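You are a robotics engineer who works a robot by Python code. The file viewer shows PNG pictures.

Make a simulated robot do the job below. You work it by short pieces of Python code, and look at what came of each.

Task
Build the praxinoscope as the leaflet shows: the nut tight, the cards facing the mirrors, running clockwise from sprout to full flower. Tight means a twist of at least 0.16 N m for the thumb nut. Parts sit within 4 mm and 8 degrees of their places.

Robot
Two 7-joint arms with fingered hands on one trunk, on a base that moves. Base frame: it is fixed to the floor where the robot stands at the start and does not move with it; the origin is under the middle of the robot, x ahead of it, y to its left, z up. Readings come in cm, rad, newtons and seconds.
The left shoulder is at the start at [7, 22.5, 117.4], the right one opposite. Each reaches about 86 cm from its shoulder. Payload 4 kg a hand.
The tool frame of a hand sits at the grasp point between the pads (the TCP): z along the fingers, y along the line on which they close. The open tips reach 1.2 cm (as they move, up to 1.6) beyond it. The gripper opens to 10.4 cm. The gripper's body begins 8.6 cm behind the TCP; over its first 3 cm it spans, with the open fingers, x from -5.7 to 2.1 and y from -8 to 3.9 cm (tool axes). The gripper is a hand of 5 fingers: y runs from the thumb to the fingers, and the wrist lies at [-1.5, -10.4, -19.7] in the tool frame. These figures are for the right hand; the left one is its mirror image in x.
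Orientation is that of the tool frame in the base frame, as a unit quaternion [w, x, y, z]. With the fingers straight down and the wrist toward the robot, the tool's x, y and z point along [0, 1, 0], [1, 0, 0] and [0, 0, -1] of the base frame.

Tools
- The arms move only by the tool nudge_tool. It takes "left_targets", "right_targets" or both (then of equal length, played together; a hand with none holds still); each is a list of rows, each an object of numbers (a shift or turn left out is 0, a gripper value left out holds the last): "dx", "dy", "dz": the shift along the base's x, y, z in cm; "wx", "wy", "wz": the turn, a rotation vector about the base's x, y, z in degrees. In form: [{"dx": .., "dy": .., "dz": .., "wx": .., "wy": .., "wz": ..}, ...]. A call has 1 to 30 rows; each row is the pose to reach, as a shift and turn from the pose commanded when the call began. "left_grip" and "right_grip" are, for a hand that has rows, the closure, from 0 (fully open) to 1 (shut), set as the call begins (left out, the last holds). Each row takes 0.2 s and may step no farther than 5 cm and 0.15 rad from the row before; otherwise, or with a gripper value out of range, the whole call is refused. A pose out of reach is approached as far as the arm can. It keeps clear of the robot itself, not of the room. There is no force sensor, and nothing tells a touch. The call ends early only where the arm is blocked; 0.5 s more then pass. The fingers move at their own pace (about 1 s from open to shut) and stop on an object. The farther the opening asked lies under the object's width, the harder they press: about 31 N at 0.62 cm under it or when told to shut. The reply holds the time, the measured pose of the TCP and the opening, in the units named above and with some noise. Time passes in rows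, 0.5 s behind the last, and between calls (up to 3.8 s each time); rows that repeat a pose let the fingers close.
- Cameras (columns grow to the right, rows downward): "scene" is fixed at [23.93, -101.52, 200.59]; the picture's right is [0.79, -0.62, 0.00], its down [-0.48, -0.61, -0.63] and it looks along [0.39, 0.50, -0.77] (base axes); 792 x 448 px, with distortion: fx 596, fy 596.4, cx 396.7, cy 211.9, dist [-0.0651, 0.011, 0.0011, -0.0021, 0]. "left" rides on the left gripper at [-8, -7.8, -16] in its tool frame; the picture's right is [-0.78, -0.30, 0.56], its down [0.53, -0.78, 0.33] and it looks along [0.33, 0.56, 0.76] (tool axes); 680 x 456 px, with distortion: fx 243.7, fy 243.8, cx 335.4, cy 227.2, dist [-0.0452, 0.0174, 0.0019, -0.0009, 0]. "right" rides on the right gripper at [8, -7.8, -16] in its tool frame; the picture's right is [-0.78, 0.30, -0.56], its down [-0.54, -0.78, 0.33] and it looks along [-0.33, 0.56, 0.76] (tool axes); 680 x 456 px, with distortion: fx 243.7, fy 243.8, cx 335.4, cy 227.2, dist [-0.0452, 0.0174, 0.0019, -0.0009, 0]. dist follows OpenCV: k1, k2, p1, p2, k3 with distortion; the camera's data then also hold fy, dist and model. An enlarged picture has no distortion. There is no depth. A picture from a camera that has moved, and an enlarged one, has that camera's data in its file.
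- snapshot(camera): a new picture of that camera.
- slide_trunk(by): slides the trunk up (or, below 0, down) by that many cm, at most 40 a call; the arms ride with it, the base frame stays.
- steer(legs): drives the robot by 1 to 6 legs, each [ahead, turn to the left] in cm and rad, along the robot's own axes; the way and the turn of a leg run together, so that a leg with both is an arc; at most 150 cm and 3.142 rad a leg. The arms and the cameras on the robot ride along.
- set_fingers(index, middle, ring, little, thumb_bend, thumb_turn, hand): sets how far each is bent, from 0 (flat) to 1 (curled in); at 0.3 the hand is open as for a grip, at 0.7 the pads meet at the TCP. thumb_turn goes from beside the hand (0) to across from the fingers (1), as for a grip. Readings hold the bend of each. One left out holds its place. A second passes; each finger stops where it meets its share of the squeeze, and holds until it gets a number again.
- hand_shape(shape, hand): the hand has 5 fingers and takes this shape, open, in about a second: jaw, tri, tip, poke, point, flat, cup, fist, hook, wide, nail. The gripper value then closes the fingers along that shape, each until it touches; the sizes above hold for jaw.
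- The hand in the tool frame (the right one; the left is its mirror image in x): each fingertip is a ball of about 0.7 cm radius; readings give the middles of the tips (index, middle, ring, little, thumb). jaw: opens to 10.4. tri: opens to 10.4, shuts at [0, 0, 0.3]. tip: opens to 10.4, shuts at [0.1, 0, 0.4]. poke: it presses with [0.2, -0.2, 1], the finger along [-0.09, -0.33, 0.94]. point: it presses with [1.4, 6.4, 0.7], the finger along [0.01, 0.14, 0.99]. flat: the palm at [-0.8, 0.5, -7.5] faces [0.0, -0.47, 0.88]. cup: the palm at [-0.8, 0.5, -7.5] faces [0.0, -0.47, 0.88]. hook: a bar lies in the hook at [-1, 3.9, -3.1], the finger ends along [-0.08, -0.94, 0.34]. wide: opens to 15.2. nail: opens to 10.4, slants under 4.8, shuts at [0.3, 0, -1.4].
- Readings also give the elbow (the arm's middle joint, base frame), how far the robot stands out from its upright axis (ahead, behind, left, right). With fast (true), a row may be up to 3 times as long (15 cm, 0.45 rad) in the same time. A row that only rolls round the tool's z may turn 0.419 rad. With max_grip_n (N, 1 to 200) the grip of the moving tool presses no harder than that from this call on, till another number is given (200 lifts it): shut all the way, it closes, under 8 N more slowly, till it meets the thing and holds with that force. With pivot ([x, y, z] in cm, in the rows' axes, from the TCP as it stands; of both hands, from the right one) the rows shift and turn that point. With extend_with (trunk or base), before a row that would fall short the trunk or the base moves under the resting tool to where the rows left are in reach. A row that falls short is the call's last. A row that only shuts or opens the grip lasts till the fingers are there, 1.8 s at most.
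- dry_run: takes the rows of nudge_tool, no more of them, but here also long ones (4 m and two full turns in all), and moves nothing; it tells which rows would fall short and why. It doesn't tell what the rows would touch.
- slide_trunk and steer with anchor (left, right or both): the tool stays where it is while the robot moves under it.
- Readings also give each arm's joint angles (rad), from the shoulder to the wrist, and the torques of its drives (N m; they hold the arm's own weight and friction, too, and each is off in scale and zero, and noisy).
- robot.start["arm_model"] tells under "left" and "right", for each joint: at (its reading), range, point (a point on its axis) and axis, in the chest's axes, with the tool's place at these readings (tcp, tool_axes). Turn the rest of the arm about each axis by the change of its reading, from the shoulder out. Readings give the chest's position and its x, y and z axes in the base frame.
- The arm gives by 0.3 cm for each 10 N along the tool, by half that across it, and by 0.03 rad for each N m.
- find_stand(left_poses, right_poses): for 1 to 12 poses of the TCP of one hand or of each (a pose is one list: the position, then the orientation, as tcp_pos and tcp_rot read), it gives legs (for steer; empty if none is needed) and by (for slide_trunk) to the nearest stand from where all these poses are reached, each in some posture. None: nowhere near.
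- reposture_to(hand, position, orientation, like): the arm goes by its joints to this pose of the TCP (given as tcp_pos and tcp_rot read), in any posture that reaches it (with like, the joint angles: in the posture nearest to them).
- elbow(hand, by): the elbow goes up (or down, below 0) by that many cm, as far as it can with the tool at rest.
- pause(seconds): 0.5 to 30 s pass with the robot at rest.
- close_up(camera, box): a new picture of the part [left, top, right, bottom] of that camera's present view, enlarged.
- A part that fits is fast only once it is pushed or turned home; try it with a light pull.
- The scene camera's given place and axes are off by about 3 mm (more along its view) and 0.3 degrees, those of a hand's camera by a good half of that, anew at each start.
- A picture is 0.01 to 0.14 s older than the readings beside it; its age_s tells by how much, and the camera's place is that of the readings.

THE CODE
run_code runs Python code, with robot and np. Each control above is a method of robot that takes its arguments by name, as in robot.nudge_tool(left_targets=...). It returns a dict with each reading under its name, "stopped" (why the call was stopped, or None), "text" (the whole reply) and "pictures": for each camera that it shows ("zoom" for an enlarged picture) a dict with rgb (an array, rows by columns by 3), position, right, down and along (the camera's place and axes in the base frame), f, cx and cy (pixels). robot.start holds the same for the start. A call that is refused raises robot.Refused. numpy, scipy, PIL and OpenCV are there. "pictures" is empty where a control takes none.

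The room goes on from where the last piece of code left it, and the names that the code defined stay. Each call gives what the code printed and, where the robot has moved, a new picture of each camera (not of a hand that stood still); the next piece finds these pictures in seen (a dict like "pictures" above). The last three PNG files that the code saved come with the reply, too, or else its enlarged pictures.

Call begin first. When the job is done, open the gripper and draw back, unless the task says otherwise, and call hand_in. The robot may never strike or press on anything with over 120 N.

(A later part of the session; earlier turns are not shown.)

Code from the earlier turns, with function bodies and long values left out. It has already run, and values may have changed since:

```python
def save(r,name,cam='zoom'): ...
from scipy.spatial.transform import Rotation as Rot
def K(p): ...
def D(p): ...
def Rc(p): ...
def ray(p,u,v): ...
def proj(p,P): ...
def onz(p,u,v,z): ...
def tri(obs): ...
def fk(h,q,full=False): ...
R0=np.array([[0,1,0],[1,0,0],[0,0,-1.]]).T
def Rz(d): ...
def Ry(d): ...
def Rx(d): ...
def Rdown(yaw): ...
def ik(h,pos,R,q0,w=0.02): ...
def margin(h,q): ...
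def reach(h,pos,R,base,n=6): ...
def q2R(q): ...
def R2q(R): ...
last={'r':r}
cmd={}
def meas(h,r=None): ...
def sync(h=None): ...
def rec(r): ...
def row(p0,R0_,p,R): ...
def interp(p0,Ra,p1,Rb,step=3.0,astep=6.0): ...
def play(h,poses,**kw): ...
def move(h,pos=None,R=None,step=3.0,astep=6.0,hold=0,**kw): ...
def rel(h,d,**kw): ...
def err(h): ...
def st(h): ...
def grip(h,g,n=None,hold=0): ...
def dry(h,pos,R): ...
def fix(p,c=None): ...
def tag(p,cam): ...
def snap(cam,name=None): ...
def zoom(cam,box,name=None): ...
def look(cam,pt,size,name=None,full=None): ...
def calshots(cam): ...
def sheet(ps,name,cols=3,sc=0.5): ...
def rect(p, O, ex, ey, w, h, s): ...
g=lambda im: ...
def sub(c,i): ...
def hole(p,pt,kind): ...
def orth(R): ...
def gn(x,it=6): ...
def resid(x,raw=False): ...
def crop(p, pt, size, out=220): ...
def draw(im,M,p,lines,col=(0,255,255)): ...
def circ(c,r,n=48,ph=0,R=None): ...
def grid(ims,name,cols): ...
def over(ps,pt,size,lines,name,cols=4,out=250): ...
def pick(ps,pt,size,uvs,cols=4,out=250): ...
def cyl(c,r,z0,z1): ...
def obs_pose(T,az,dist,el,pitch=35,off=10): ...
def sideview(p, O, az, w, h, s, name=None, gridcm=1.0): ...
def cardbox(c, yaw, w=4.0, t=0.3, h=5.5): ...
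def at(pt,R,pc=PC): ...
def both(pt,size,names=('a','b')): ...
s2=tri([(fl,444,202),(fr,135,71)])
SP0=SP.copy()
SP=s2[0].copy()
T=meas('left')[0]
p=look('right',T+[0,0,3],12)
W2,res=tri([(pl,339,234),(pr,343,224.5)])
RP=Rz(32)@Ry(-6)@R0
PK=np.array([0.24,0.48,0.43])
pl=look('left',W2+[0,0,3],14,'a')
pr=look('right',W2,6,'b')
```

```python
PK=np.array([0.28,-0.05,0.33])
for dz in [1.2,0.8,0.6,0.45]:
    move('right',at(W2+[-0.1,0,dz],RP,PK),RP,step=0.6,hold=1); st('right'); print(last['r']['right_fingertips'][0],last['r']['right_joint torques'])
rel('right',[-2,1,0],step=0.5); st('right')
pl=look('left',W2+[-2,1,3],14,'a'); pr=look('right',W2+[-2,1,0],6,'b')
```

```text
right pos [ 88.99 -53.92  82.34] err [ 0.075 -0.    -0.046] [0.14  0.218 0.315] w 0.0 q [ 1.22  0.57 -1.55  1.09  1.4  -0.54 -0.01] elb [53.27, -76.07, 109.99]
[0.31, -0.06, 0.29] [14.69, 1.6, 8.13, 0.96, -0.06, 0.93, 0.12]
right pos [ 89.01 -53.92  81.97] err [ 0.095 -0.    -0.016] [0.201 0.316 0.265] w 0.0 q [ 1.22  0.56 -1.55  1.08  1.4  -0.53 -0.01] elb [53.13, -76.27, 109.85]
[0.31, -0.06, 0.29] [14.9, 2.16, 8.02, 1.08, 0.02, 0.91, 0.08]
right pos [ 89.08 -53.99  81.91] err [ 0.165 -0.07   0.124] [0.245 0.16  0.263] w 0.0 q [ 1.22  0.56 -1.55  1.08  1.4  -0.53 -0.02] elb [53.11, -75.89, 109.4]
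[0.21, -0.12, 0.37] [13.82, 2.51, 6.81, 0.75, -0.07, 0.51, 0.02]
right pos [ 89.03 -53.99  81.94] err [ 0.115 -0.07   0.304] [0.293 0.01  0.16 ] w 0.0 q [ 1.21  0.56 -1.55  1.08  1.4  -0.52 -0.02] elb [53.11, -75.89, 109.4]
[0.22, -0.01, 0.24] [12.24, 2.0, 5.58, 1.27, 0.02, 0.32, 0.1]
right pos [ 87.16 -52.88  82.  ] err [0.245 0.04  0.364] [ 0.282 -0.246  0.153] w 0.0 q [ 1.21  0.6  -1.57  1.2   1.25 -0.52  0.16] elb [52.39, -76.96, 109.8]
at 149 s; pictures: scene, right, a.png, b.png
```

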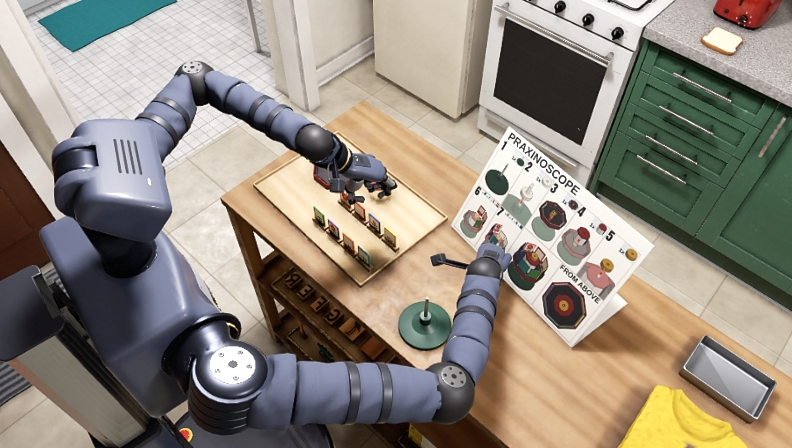

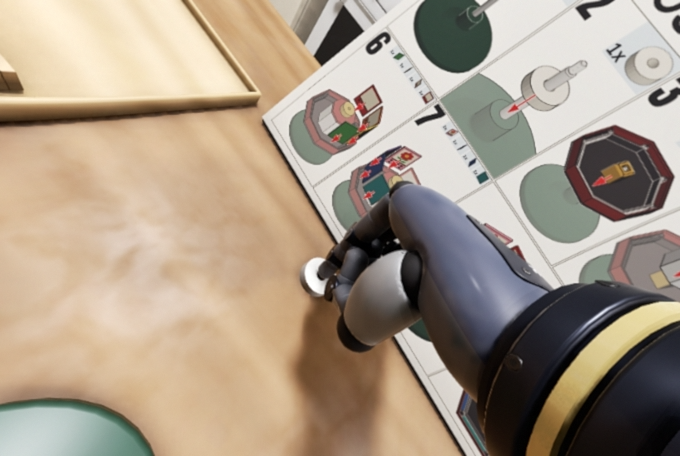

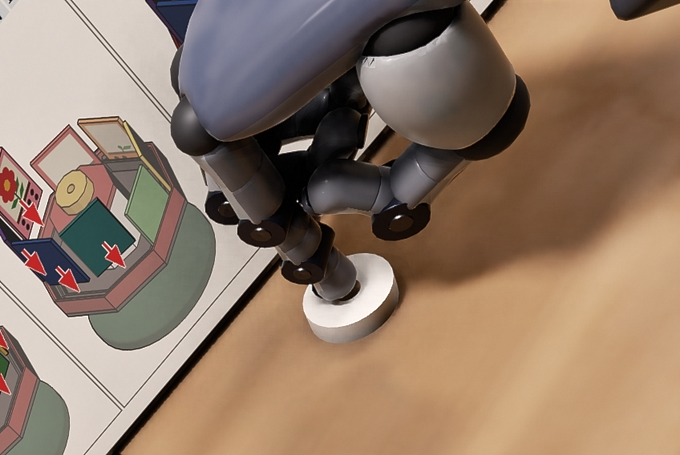

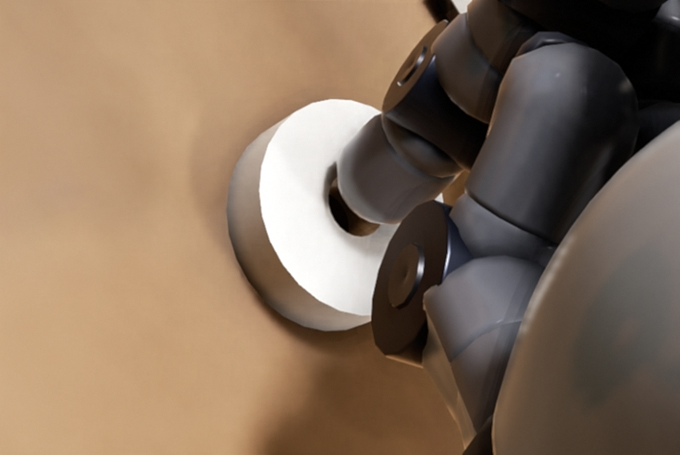

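```python
rel('right',[0,0,0.1]); rel('right',[-3.3,7.5,0],step=0.8); st('right')
rel('right',[0,0,3],step=1); rel('right',[0,0,10]); move('right',[78,-64,98],Rz(50)@Ry(-15)@R0); st('right')
W3=np.array([83.6,-45.2,80.8])
pl=look('left',W3,6,'a'); pr=look('right',W3,6,'b')
```

```text
right pos [ 83.8  -45.48  82.01] err [ 0.185 -0.06   0.274] [ 0.435 -0.207  0.261] w 0.0 q [ 1.2   0.54 -1.58  1.35  0.93 -0.61  0.53] elb [53.41, -75.1, 108.7]
right pos [ 78.09 -64.    97.98] err [ 0.09  0.   -0.02] [0.022 0.005 0.5  ] w 0.0 q [ 1.26  1.14 -1.33  1.62  1.92 -0.73 -0.61] elb [41.08, -89.28, 115.5]
at 157 s; pictures: scene, right, a.png, b.png
```

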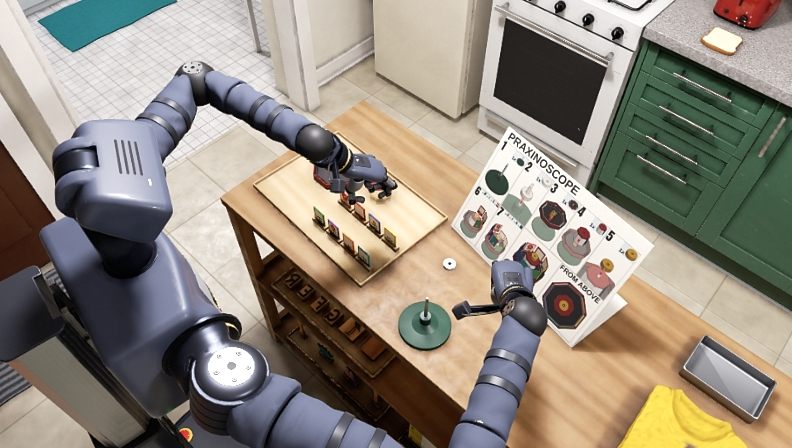

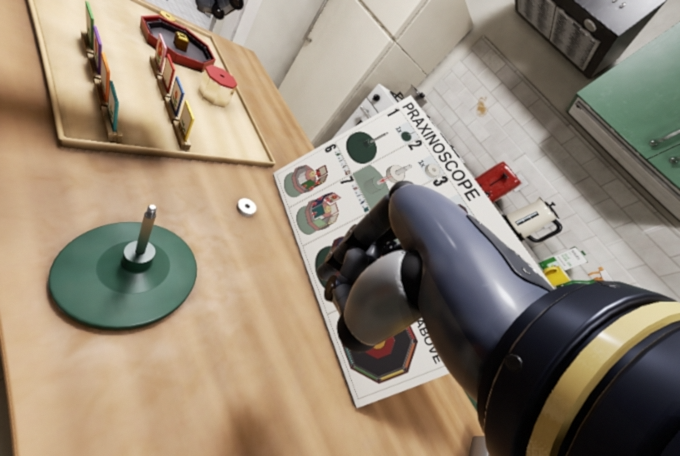

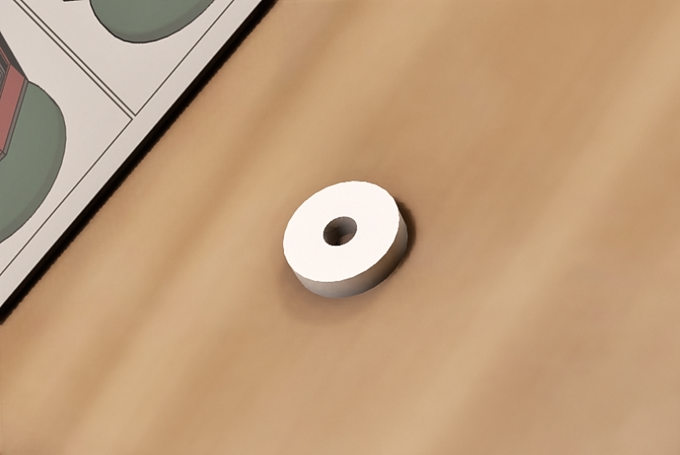

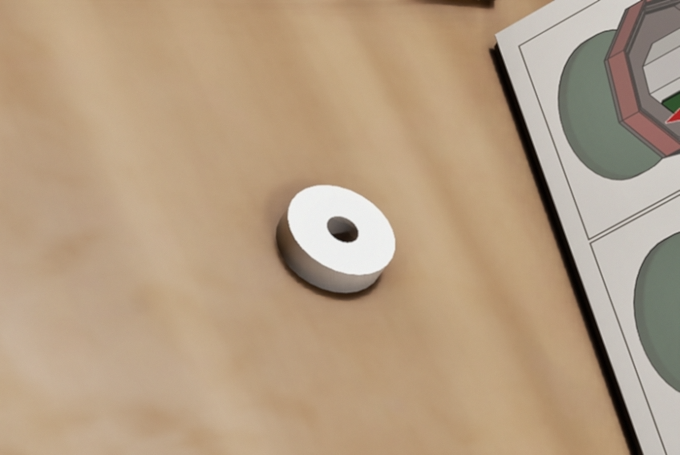

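```python
W3,res=tri([(pl,339.5,231),(pr,342.5,229.5)]); print(W3,res)
rec(robot.hand_shape(shape='tri',hand='right'))
RS=Rdown(45)
move('right',[SP[0],SP[1],98],RS,right_grip=0.68,max_grip_n=20,hold=1); st('right')
pl=look('left',SP,5,'a'); pr=look('right',SP,5,'b')
```

```text
[ 83.554 -45.3    80.813] [0.011, 0.011]
right pos [ 68.38 -54.3   97.85] err [ 0.143 -0.118 -0.15 ] [ 0.212 -0.088  0.333] w 3.41 q [ 1.41  1.06 -1.46  2.06  1.32 -0.95  0.28] elb [43.94, -87.96, 117.44]
at 160 s; pictures: scene, right, a.png, b.png
```

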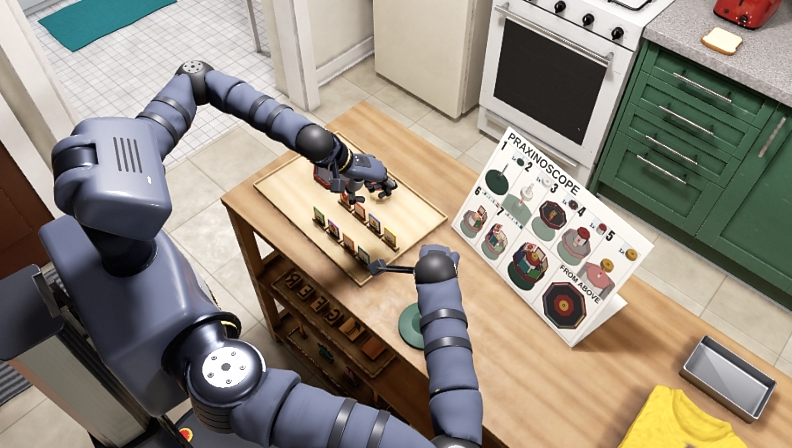

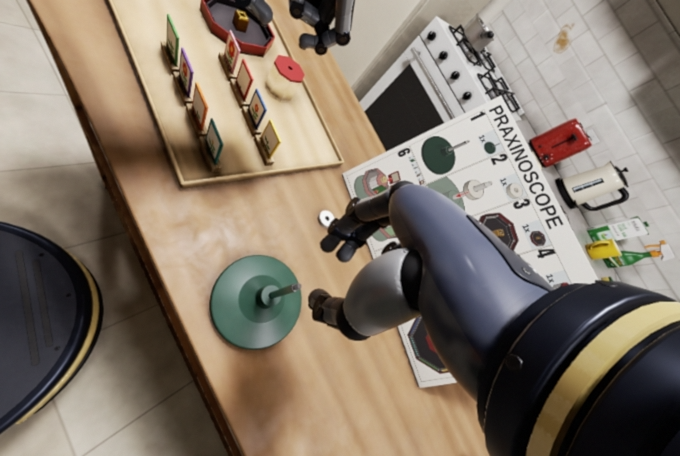

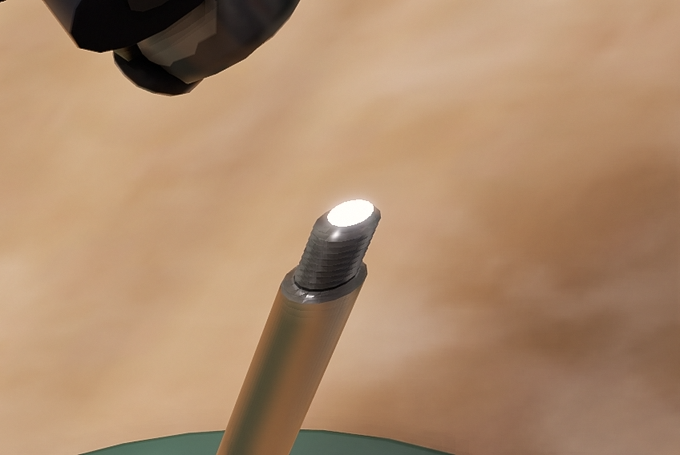

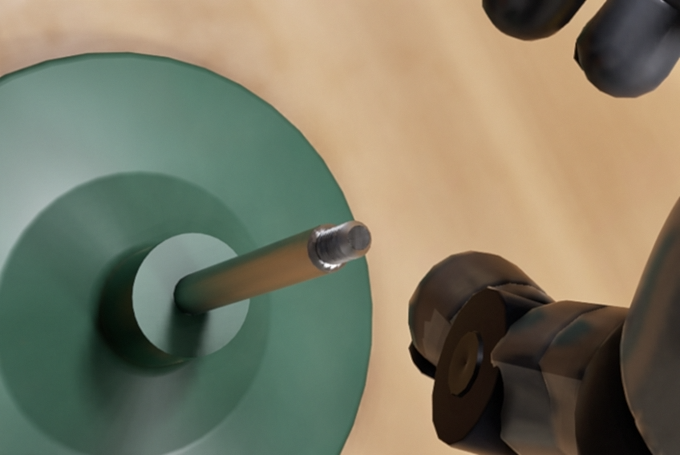

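```python
SP,res=tri([(pl,351,212.5),(pr,358,238)]); print(SP,res)
move('right',[SP[0]-0.08,SP[1]+0.05,86.9],RS,step=1.5,hold=1); st('right')
grip('right',0.97,8); st('right'); print(last['r']['right_fingertips'],last['r']['right_joint torques'])
d=(SP0-SP)/2; d[2]=0
rel('right',d*0.3,step=0.4); st('right'); print(last['r']['right_joint torques'])
pl=look('left',SP-[0,0,6],14,'a')
```

```text
[ 68.412 -54.463  92.381] [0.053, 0.053]
right pos [ 68.34 -54.47  86.64] err [ 0.008 -0.057 -0.26 ] [0.256 0.018 0.333] w 3.31 q [ 1.19  1.02 -1.54  1.96  1.09 -0.75  0.29] elb [43.91, -86.94, 112.78]
right pos [ 68.37 -54.43  86.83] err [ 0.038 -0.017 -0.07 ] [ 0.212 -0.088  0.333] w 0.41 q [ 1.19  1.02 -1.54  1.96  1.09 -0.75  0.29] elb [43.91, -86.94, 112.78]
[[0.92, 0.76, 0.36], [-0.89, 0.83, 0.18], [-2.5, -0.71, -5.61], [-3.63, -0.79, -6.2], [0.01, -1.13, 0.34]] [10.56, 3.86, 9.16, 2.16, -0.1, 0.94, 0.06]
right pos [ 68.85 -53.67  86.79] err [-0.185 -0.371 -0.11 ] [-0.212  0.088 -0.028] w 0.36 q [ 1.21  0.98 -1.56  1.94  1.09 -0.76  0.31] elb [44.88, -86.55, 112.97]
[12.25, -1.73, 10.92, 1.74, -0.29, 2.22, 0.13]
at 165 s; pictures: scene, right, a.png
```

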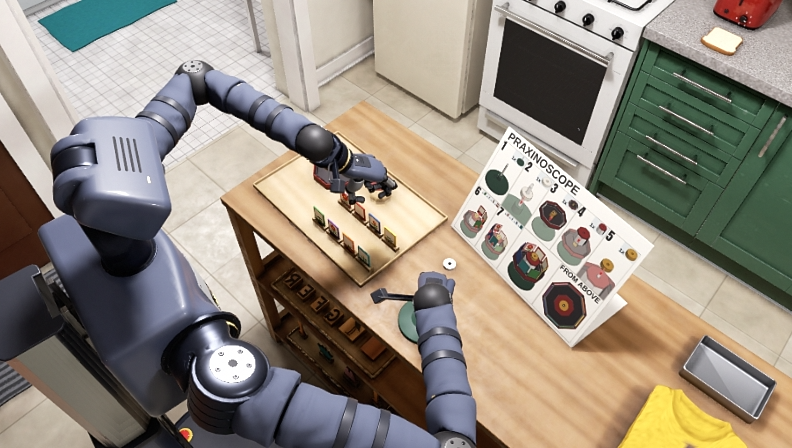

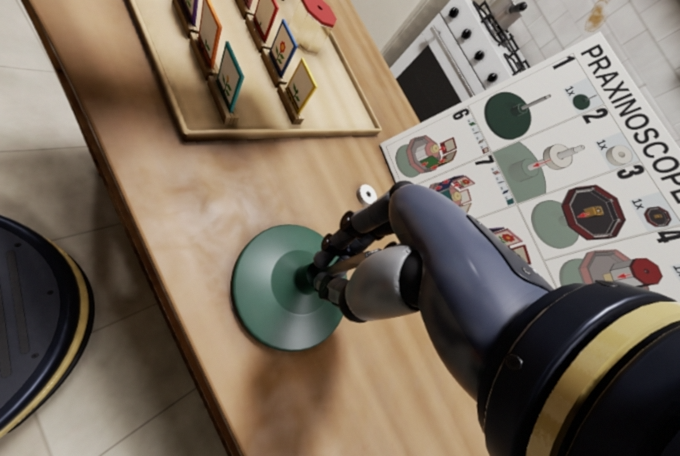

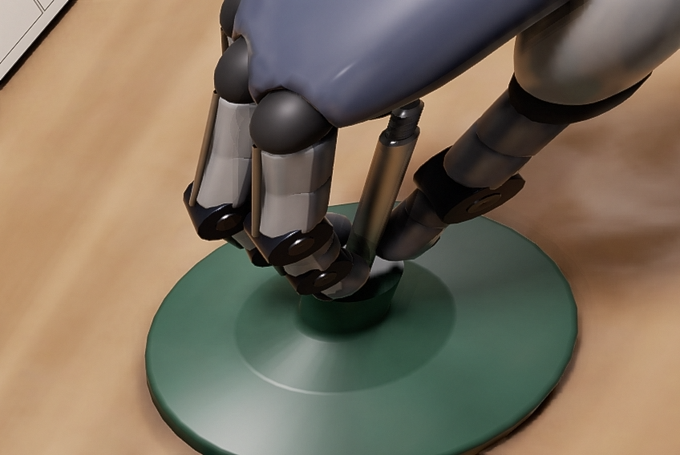

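```python
def standlines(c): return [circ([c[0],c[1],92.42],0.2),circ([c[0],c[1],85.0],1.15),circ([c[0],c[1],81.0],6)]
pr=look('right',SP-[0,0,9],14)
over([pl,pr],SP-[0,0,7],16,standlines(SP),'a',2,600)
```

```text
at 165 s; pictures: a.png
```

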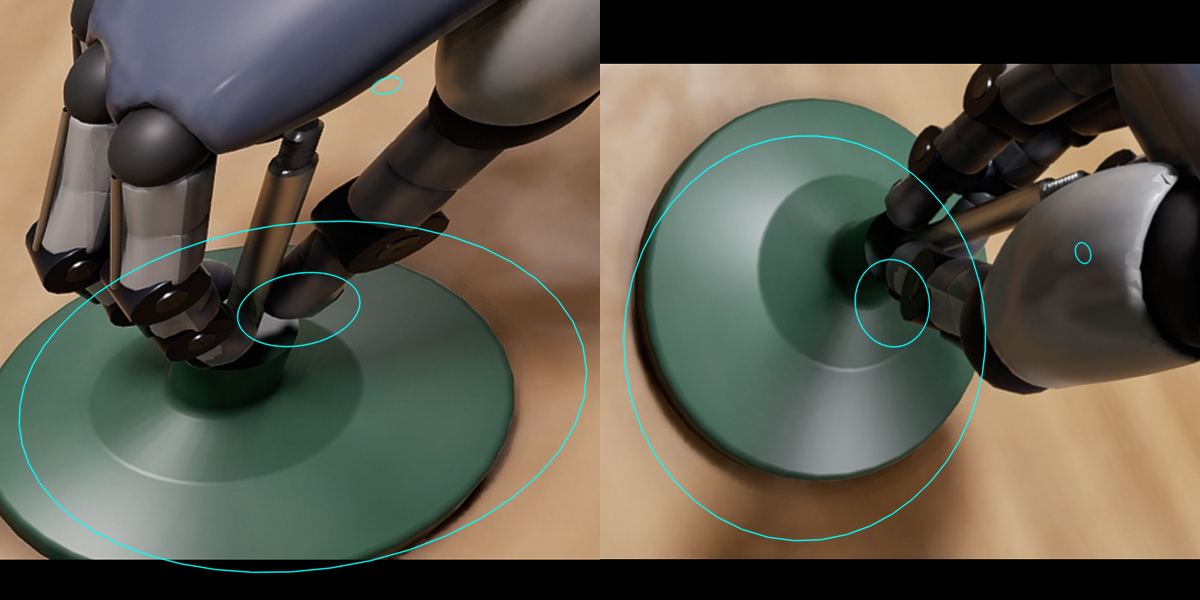

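```python
rel('right',d*0.7+d/np.linalg.norm(d)*0.3,step=0.4); st('right')
rel('right',-d/np.linalg.norm(d)*0.3); st('right'); print(last['r']['right_joint torques'])
grip('right',0.65); rel('right',[0,0,11],step=2); 
SPn=SP+d
move('right',[78,-64,98],Rz(50)@Ry(-15)@R0,hold=1); st('right')
pl=look('left',SPn,5,'a'); pr=look('right',SPn,5,'b')
```

```text
right pos [ 70.63 -50.31  86.77] err [-0.206  0.137 -0.13 ] [ 0.168 -0.194  0.078] w 0.36 q [ 1.21  0.88 -1.54  1.88  1.06 -0.78  0.36] elb [46.94, -84.25, 112.45]
right pos [ 70.53 -50.42  86.78] err [-0.146  0.281 -0.12 ] [ 0.168 -0.194  0.078] w 0.36 q [ 1.21  0.89 -1.54  1.88  1.06 -0.78  0.35] elb [46.9, -84.26, 112.42]
[11.61, 7.04, 9.21, 0.01, -0.63, 0.3, -0.13]
right pos [ 78.12 -63.88  97.95] err [ 0.12  0.12 -0.05] [-0.075 -0.307  0.313] w 3.63 q [ 1.26  1.14 -1.32  1.62  1.91 -0.73 -0.61] elb [41.27, -89.38, 115.25]
at 173 s; pictures: scene, right, a.png, b.png
```

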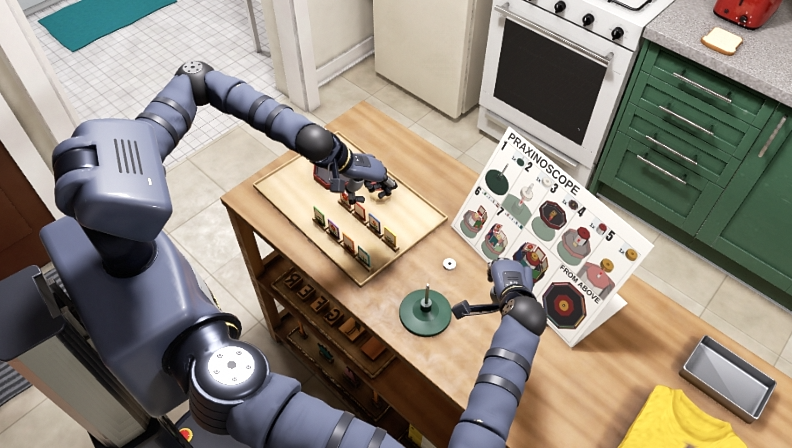

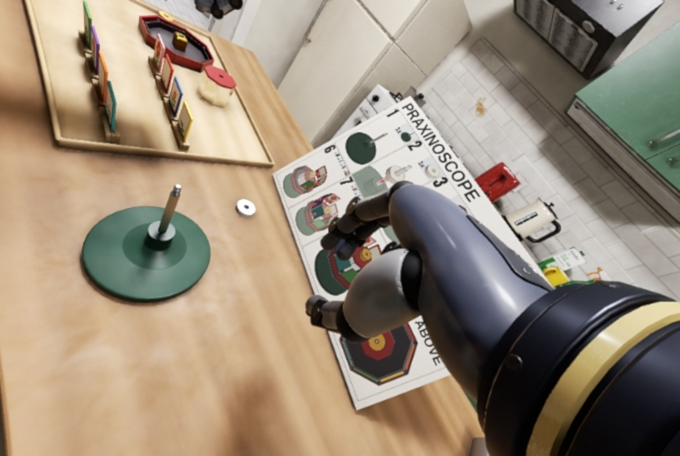

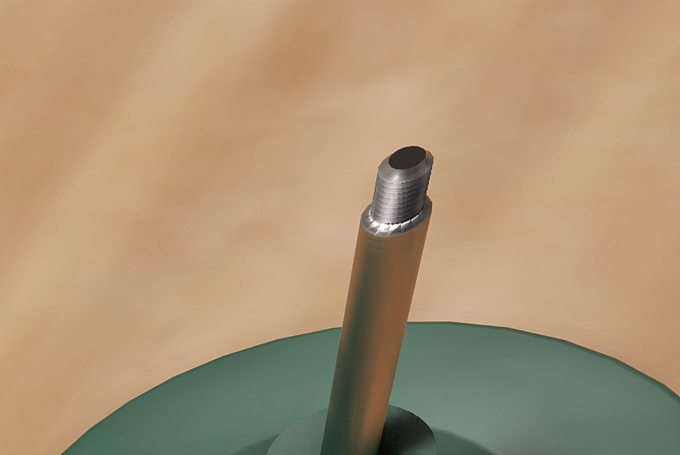

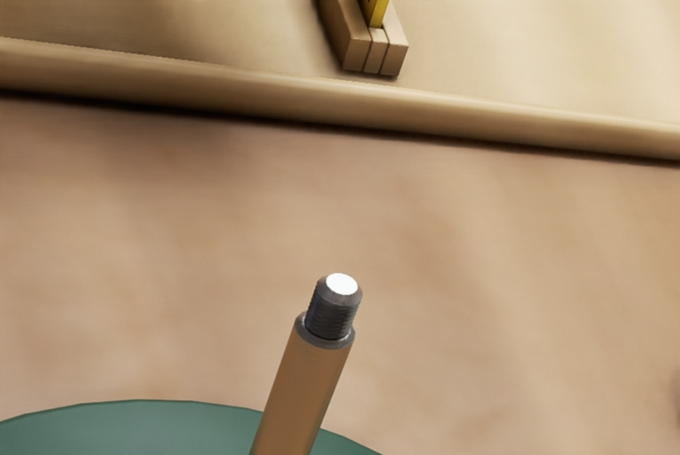

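```python
SP,res=tri([(pl,407,158),(pr,341.5,284)]); print(SP,res,np.linalg.norm(SP-SP0))
RN=Rdown(-55); PN=np.array([-0.2,-0.05,-1.45])
grip('left',0.58,5)
move('left',at(W3+[0,0,14],RN,PN),RN); st('left')
move('left',at(W3+[0,0,1.0],RN,PN),RN,step=2,hold=1); st('left'); print(last['r']['left_fingertips'])
pl=look('left',W3,7,'a'); pr=look('right',W3,7,'b')
```

```text
[ 70.623 -51.843  92.431] [0.041, 0.041] 5.40482188532463
left pos [ 83.88 -45.49  93.57] err [ 0.134 -0.264  0.207] [ 0.259  0.322 -0.196] w 4.35 q [ 1.42  0.09 -1.53  0.98  1.51 -0.88 -0.13] elb [57.44, -14.12, 115.49]
left pos [ 83.71 -45.45  80.52] err [-0.036 -0.224  0.157] [ 0.219  0.069 -0.196] w 4.35 q [ 1.22  0.   -1.57  0.75  1.52 -0.69 -0.31] elb [55.86, -16.65, 108.62]
[[-0.18, 2.87, -1.29], [0.91, -0.4, -4.68], [2.52, -0.64, -5.54], [3.65, -0.79, -6.15], [-0.11, -3.0, -1.53]]
at 177 s; pictures: scene, left, a.png, b.png
```

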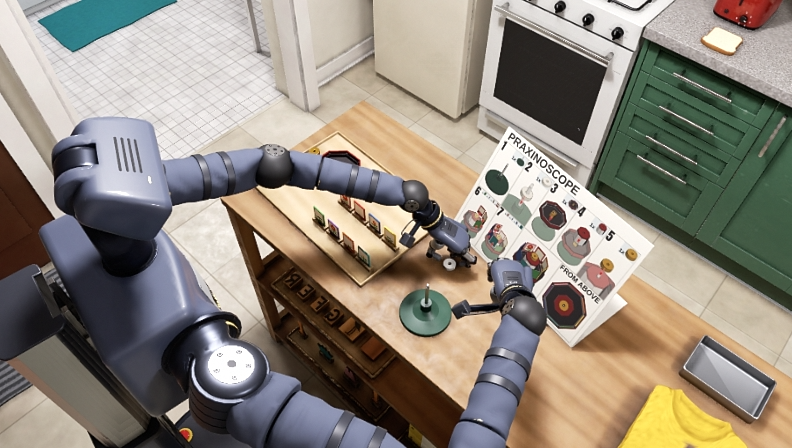

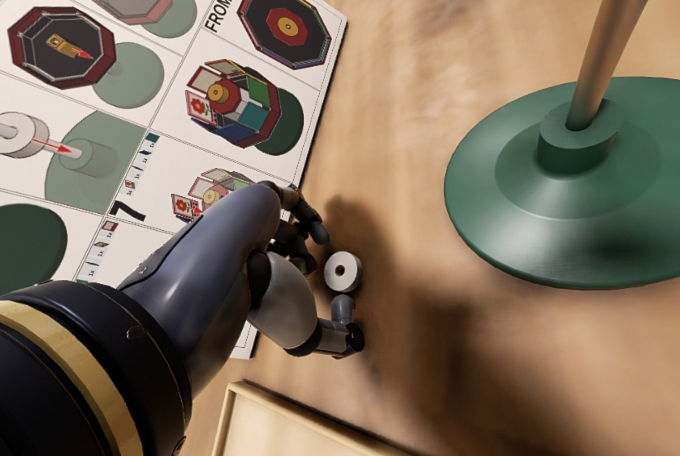

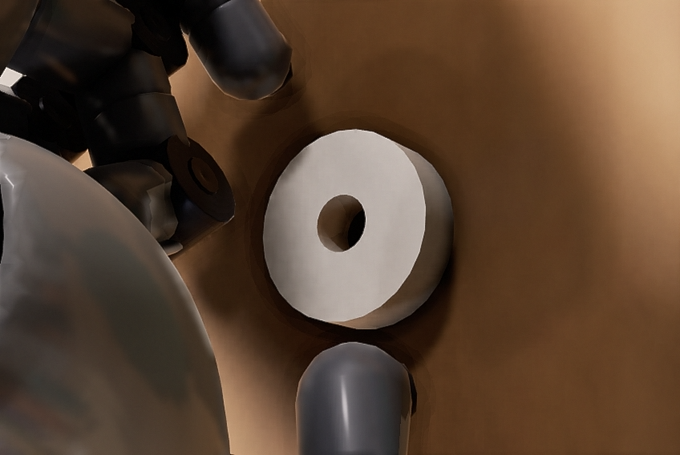

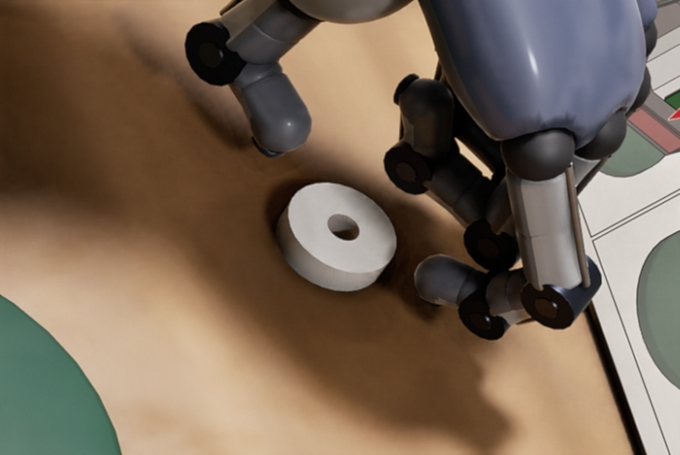

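```python
W3n=tri([(pl,341.5,223),(pr,343,227.5)]); fi=tri([(pl,243,54),(pr,440,280)]); th=tri([(pl,353,396),(pr,283,123)]); print(W3n,fi,th)
mid=(fi[0]+th[0])/2; print(mid-W3n[0])
dxy=W3n[0]-mid; dxy[2]=0
rel('left',dxy)
for dz in [-0.7,-0.3,-0.15,-0.15]:
    rel('left',[0,0,dz],step=0.4,hold=1); st('left'); print(last['r']['left_joint torques'],last['r']['left_fingertips'][0],last['r']['left_fingertips'][4])
pl=look('left',W3,7,'a'); pr=look('right',W3,7,'b')
```

```text
(array([ 83.373, -45.361,  81.056]), [0.032, 0.032]) (array([ 85.123, -47.683,  82.083]), [0.012, 0.012]) (array([ 81.786, -42.995,  82.343]), [0.047, 0.047])
[0.081 0.022 1.157]
left pos [ 83.67 -45.25  79.88] err [ 0.005 -0.002  0.217] [ 0.219  0.069 -0.196] w 4.35 q [ 1.21  0.   -1.57  0.74  1.52 -0.68 -0.32] elb [55.98, -16.93, 108.36]
[18.89, -2.77, 5.35, 1.93, 0.08, 0.68, -0.19] [-0.18, 2.87, -1.29] [-0.11, -3.0, -1.53]
left pos [ 83.61 -45.22  79.54] err [-0.055  0.028  0.177] [ 0.219  0.069 -0.196] w 4.35 q [ 1.2  -0.   -1.57  0.73  1.52 -0.68 -0.33] elb [55.73, -16.76, 108.01]
[18.51, -2.98, 5.06, 1.75, 0.01, 0.84, -0.09] [-0.18, 2.87, -1.29] [-0.11, -3.0, -1.53]
left pos [ 83.72 -45.26  79.47] err [ 0.055 -0.012  0.257] [ 0.219  0.069 -0.196] w 4.35 q [ 1.2  -0.   -1.57  0.72  1.52 -0.68 -0.33] elb [55.76, -17.18, 108.16]
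[18.97, -3.07, 5.34, 1.17, 0.08, 0.74, -0.1] [-0.18, 2.87, -1.29] [-0.11, -3.0, -1.53]
left pos [ 83.76 -45.29  79.42] err [ 0.095 -0.042  0.357] [ 0.144 -0.075 -0.196] w 4.35 q [ 1.2  -0.01 -1.57  0.72  1.52 -0.68 -0.34] elb [55.83, -17.19, 107.91]
[17.38, -2.88, 4.49, 1.25, 0.07, 0.59, -0.14] [-0.15, 2.84, -1.48] [-0.11, -3.0, -1.53]
at 180 s; pictures: scene, left, a.png, b.png
```

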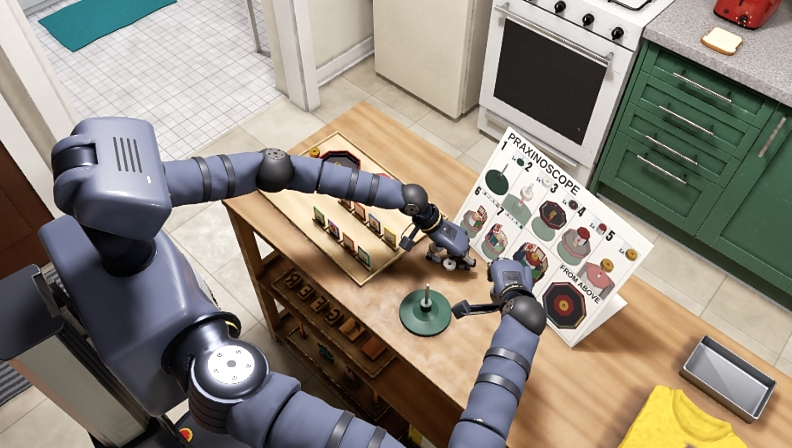

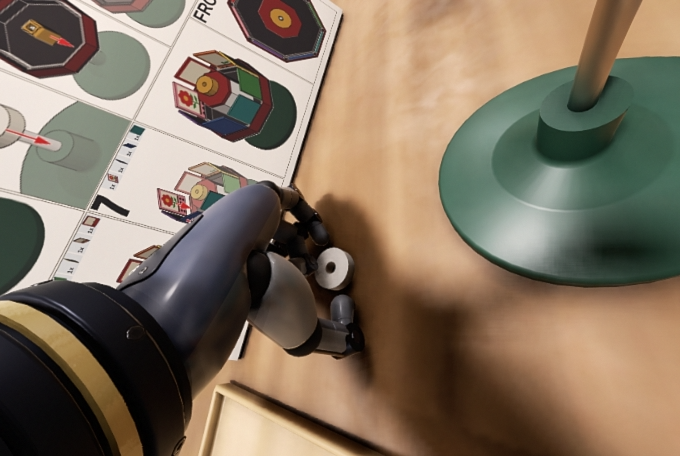

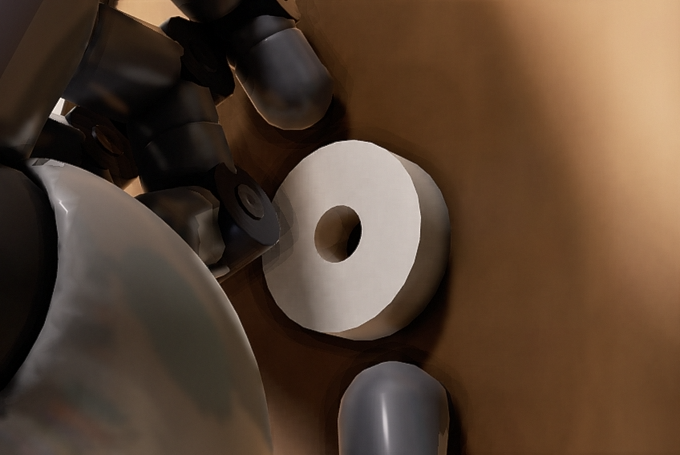

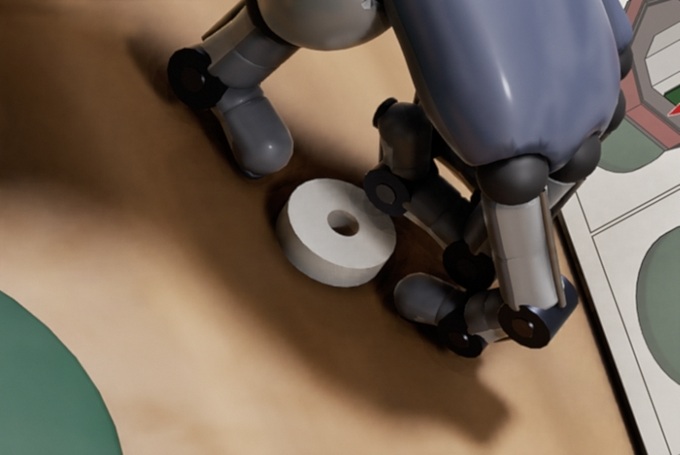

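```python
c=cmd['left'][0]+cmd['left'][1]@PN
RN=Rz(-55)@Ry(-1.5)@R0
move('left',at(c+[0,0,-0.1],RN,PN),RN,hold=1); st('left'); print(last['r']['left_joint torques'])
grip('left',1.0,5); st('left'); print(last['r']['left_fingertips'],last['r']['left_joint torques'])
rel('left',[0,0,1.6],step=0.5); st('left'); print(last['r']['left_fingertips'])
pl=look('left',W3+[0,0,1.3],6,'a')
for i in range(3):
    r=rec(robot.pause(seconds=1.5)); print(r['left_grip_width'],r['left_fingertips'][0],r['left_fingertips'][4])
pl=look('left',W3+[0,0,1.3],6,'b'); pr=look('right',W3+[0,0,1.3],6,'c')
```

```text
left pos [ 83.62 -45.28  79.33] err [-0.067 -0.001  0.365] [ 0.091 -0.102 -0.194] w 4.39 q [ 1.19  0.01 -1.56  0.75  1.51 -0.65 -0.33] elb [55.45, -16.72, 107.69]
[17.39, -2.34, 4.21, 1.46, -0.14, 0.68, -0.14]
left pos [ 83.62 -45.29  79.29] err [-0.067 -0.011  0.325] [ 0.166  0.042 -0.195] w 3.21 q [ 1.19  0.01 -1.56  0.74  1.51 -0.65 -0.33] elb [55.45, -16.72, 107.69]
[[-0.22, 2.12, -1.36], [0.91, -0.4, -4.68], [2.52, -0.64, -5.54], [3.65, -0.79, -6.15], [-0.11, -2.47, -1.52]] [17.5, -2.45, 4.55, 1.17, -0.07, 0.61, -0.09]
left pos [ 83.78 -45.3   80.67] err [ 0.093 -0.021  0.105] [ 0.166  0.042 -0.195] w 2.18 q [ 1.21  0.03 -1.56  0.79  1.5  -0.67 -0.3 ] elb [56.0, -16.11, 108.46]
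[[-0.23, 1.28, -1.24], [0.92, -0.32, -5.69], [2.5, -0.54, -6.35], [3.71, -0.6, -6.83], [-0.2, -2.51, -1.42]]
2.18 [-0.23, 1.28, -1.24] [-0.2, -2.51, -1.42]
2.25 [-0.34, 1.36, -1.31] [-0.15, -2.4, -1.41]
2.25 [-0.34, 1.36, -1.31] [-0.15, -2.4, -1.41]
at 188 s; pictures: scene, left, a.png, b.png, c.png
```

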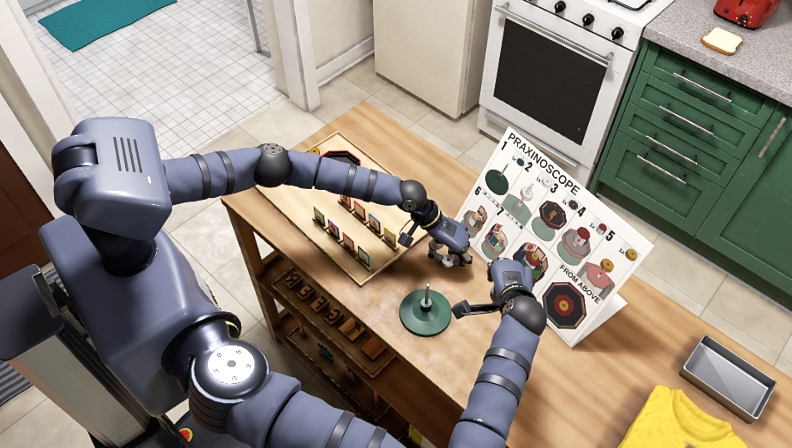

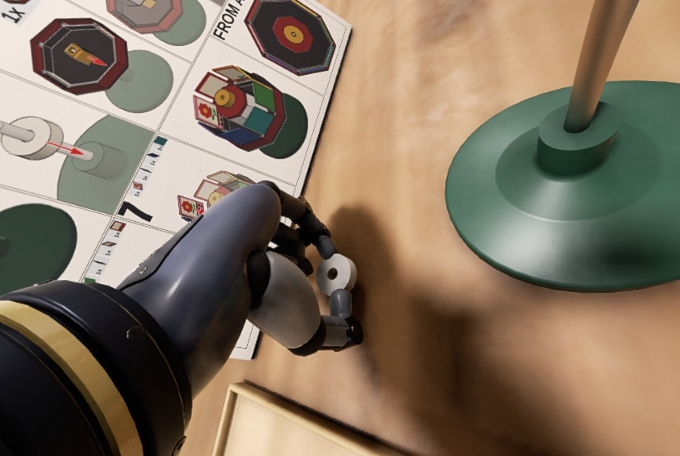

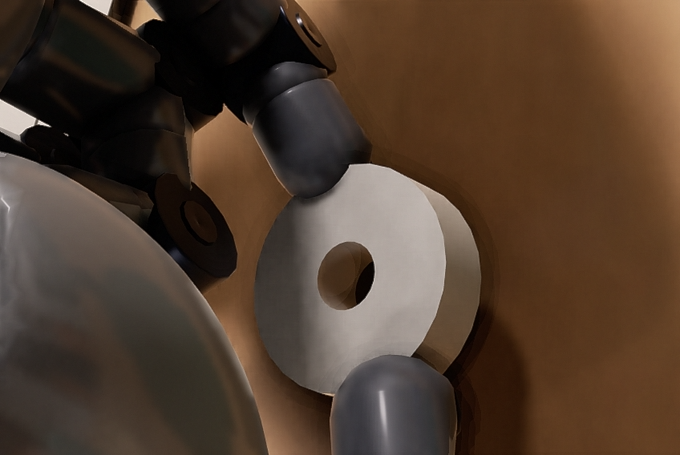

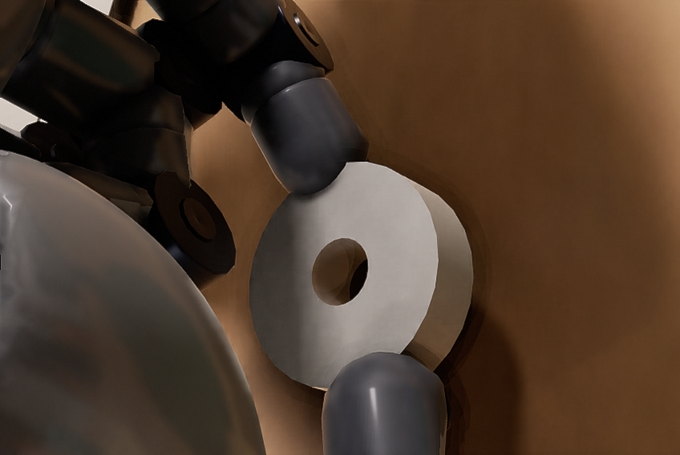

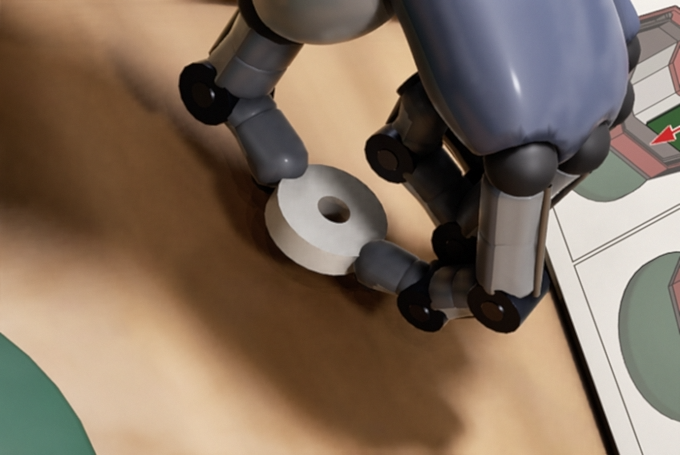

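```python
from scipy.ndimage import map_coordinates, gaussian_filter
def dens(L,ds=0.12):
    L=np.array(L,float); X=[];T=[]
    for a,b in zip(L[:-1],L[1:]):
        n=max(1,int(round(np.linalg.norm(b-a)/ds)))
        for k in range(n): X.append(a+(b-a)*(k+.5)/n); T.append((b-a)/np.linalg.norm(b-a))
    return np.array(X),np.array(T)
def fitpose(views,pos,R,rng_=(0.25,0.12,0.06,0.04),sp=(1,1,1),sr=(20,20,20),thr=5,verbose=True):
    # views: list of (picture, list of polylines in the model frame)
    pos=np.array(pos,float); R=np.array(R); p00=pos.copy(); R00=R.copy(); data=[]
    for p,Ls in views:
        XT=[dens(L) for L in Ls]; im=gaussian_filter(np.asarray(p['rgb']).astype(float),(1,1,0))
        data.append((p,np.vstack([a for a,b in XT]),np.vstack([b for a,b in XT]),im))
    for rg in rng_:
        C=[]
        for p,X,T,im in data:
            Xw=pos+X@R.T; uv=proj(p,Xw); t=proj(p,Xw+0.01*T@R.T)-uv; t/=np.linalg.norm(t,axis=1)[:,None]; n=np.c_[-t[:,1],t[:,0]]
            sc=p['f']/((pos-p['position'])@p['along']); k=max(3,int(rg*sc)); s_=np.arange(-k-1,k+1.01,0.5)
            G=uv[:,None,:]+s_[None,:,None]*n[:,None,:]
            I=np.stack([map_coordinates(im[...,c],[G[...,1],G[...,0]],order=1,mode='nearest') for c in range(3)],-1)
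            gr=np.linalg.norm(I[:,2:]-I[:,:-2],axis=-1); ss=s_[1:-1]; wg=gr*np.exp(-0.5*(ss/(k*0.9))**2); j=wg.argmax(1); jj=np.clip(j,1,len(ss)-2); ar=np.arange(len(j))
            a,b,c_=gr[ar,jj-1],gr[ar,jj],gr[ar,jj+1]; den=a-2*b+c_
            ok=(b>thr)&(j==jj)&(b>=a)&(b>=c_)&(uv[:,0]>2)&(uv[:,1]>2)&(uv[:,0]<im.shape[1]-3)&(uv[:,1]<im.shape[0]-3)
            off=ss[jj]+np.where(den<0,0.25*(a-c_)/np.minimum(den,-1e-6),0)
            C.append((p,X[ok],(uv+off[:,None]*n)[ok],n[ok],sc))
        def f(x):
            Rn=Rot.from_rotvec(np.radians(x[3:])).as_matrix()@R; pn=pos+x[:3]
            e=[((proj(p,pn+X@Rn.T)-m)*n).sum(1)/sc/max(rg/5,0.01) for p,X,m,n,sc in C if len(X)]
            return np.concatenate(e),np.r_[(pn-p00)/np.array(sp),np.degrees(Rot.from_matrix(Rn@R00.T).as_rotvec())/np.array(sr)]
        x=np.zeros(6)
        for it in range(6):
            e,pr_=f(x); w=np.r_[1/np.sqrt(1+e**2)/2,np.ones(6)]; r0=np.r_[e,pr_]
            J=np.array([(np.concatenate(f(x+1e-4*np.eye(6)[i]))-r0)/1e-4 for i in range(6)]).T
            x=x+np.linalg.lstsq(J*w[:,None],-r0*w,rcond=None)[0]
        e=f(x)[0]*max(rg/5,0.01)
        pos=pos+x[:3]; R=Rot.from_rotvec(np.radians(x[3:])).as_matrix()@R
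    if verbose: print('fit',pos,'tilt',np.degrees(R[:2,2]),'yaw %.1f'%np.degrees(np.arctan2(R[1,0],R[0,0])),'n',[len(c[1]) for c in C],'med %.3f'%np.median(abs(e)),'in %.2f'%np.mean(abs(e)<0.025))
    return pos,R
def tf(Ls,pos,R): return [np.array(pos)+np.array(L)@R.T for L in Ls]
def nearside(p,pos,R,r,z,n=48,ph=0,half=85):
    v=R.T@(p['position']-pos); a0=np.degrees(np.arctan2(v[1],v[0])); a=np.radians(np.linspace(a0-half,a0+half,n//2))
    return np.c_[r*np.cos(a),r*np.sin(a),z+0*a]
def washer_lines(p,pos,R): return [circ([0,0,0],1.49),circ([0,0,0],0.45),nearside(p,pos,R,1.49,-0.8,half=70)]
w0=tri([(pl,340,272),(pr,334,209)]); print(w0)
wp,wR=fitpose([(p,washer_lines(p,w0[0],np.eye(3))) for p in (pl,pr)],w0[0],np.eye(3),sr=(20,20,0.1))
grid([draw(*crop(p,wp,5,450),p,tf(washer_lines(p,wp,wR),wp,wR)) for p in (pl,pr)],'a',2)
pm,Rm=meas('left'); print('in tool',Rm.T@(wp-pm),Rm.T@wR[:,2])
```

```text
(array([ 83.369, -44.699,  82.148]), [0.012, 0.012])
fit [ 83.361 -44.71   82.158] tilt [-0.952 -1.573] yaw -0.0 n [107, 109] med 0.005 in 0.97
in tool [ 0.001 -0.733 -1.486] [-0.028  0.036 -0.999]
at 188 s; pictures: a.png
```

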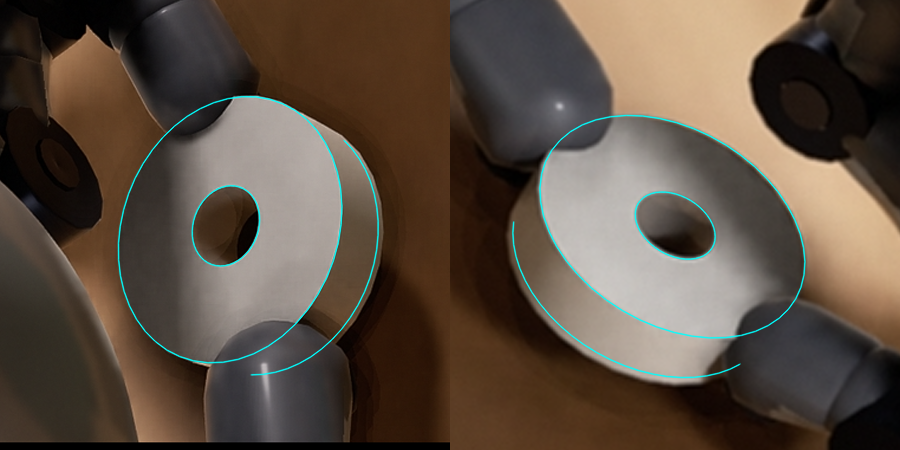

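```python
def hold_model(h,pos,R):
    pc,Rc_=cmd[h]; return Rc_.T@(pos-pc), Rc_.T@R
def level(R):
    z=R[:,2]; ax=np.cross(z,[0,0,1.]); n=np.linalg.norm(ax)
    return Rot.from_rotvec(ax/max(n,1e-9)*np.arcsin(n)).as_matrix()
hp,hR=hold_model('left',wp,wR)
RN2=Rz(12)@level(wR)@cmd['left'][1]
rel('left',[0,0,5],step=0.8); print(last['r']['left_grip_width'])
rel('left',[0,0,8],step=1.2); print(last['r']['left_grip_width'])
move('left',at(SP+[0,0,2.8],RN2,hp),RN2,step=1.2,astep=3); st('left')
p_,R_=obs_pose([SP[0],SP[1],92],-92,22,13,off=10); print(p_,dry('right',p_,R_))
move('right',p_,R_,hold=1); st('right'); st('left')
pl,pr=both(SP+[0,0,1.3],6.5)
```

```text
2.25
2.25
left pos [ 71.02 -52.49  93.9 ] err [-0.024 -0.11   0.25 ] [-0.126  0.23  -0.255] w 2.25 q [ 1.48  0.12 -1.67  1.54  1.   -0.93  0.86] elb [57.85, -12.6, 116.84]
[ 80.937 -59.703  88.316] every row is in reach
right fingertips at the last pose, as now bent (base frame): [[80.6, -57.3, 89.4], [82.3, -57.7, 89.4], [82.7, -63.9, 92.4], [83.7, -64.6, 92.9], [80.6, -61.6, 86.5]]
right pos [ 81.03 -59.7   88.2 ] err [ 0.093  0.003 -0.116] [-0.017  0.066  0.347] w 3.63 q [ 0.96  0.69 -1.01  0.84  2.44 -1.25 -1.69] elb [48.43, -79.81, 105.72]
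left pos [ 71.01 -52.44  93.84] err [-0.034 -0.06   0.19 ] [-0.126  0.23  -0.255] w 2.25 q [ 1.48  0.12 -1.67  1.54  1.   -0.93  0.86] elb [57.85, -12.6, 116.84]
at 196 s; pictures: scene, right, left, a.png, b.png
```

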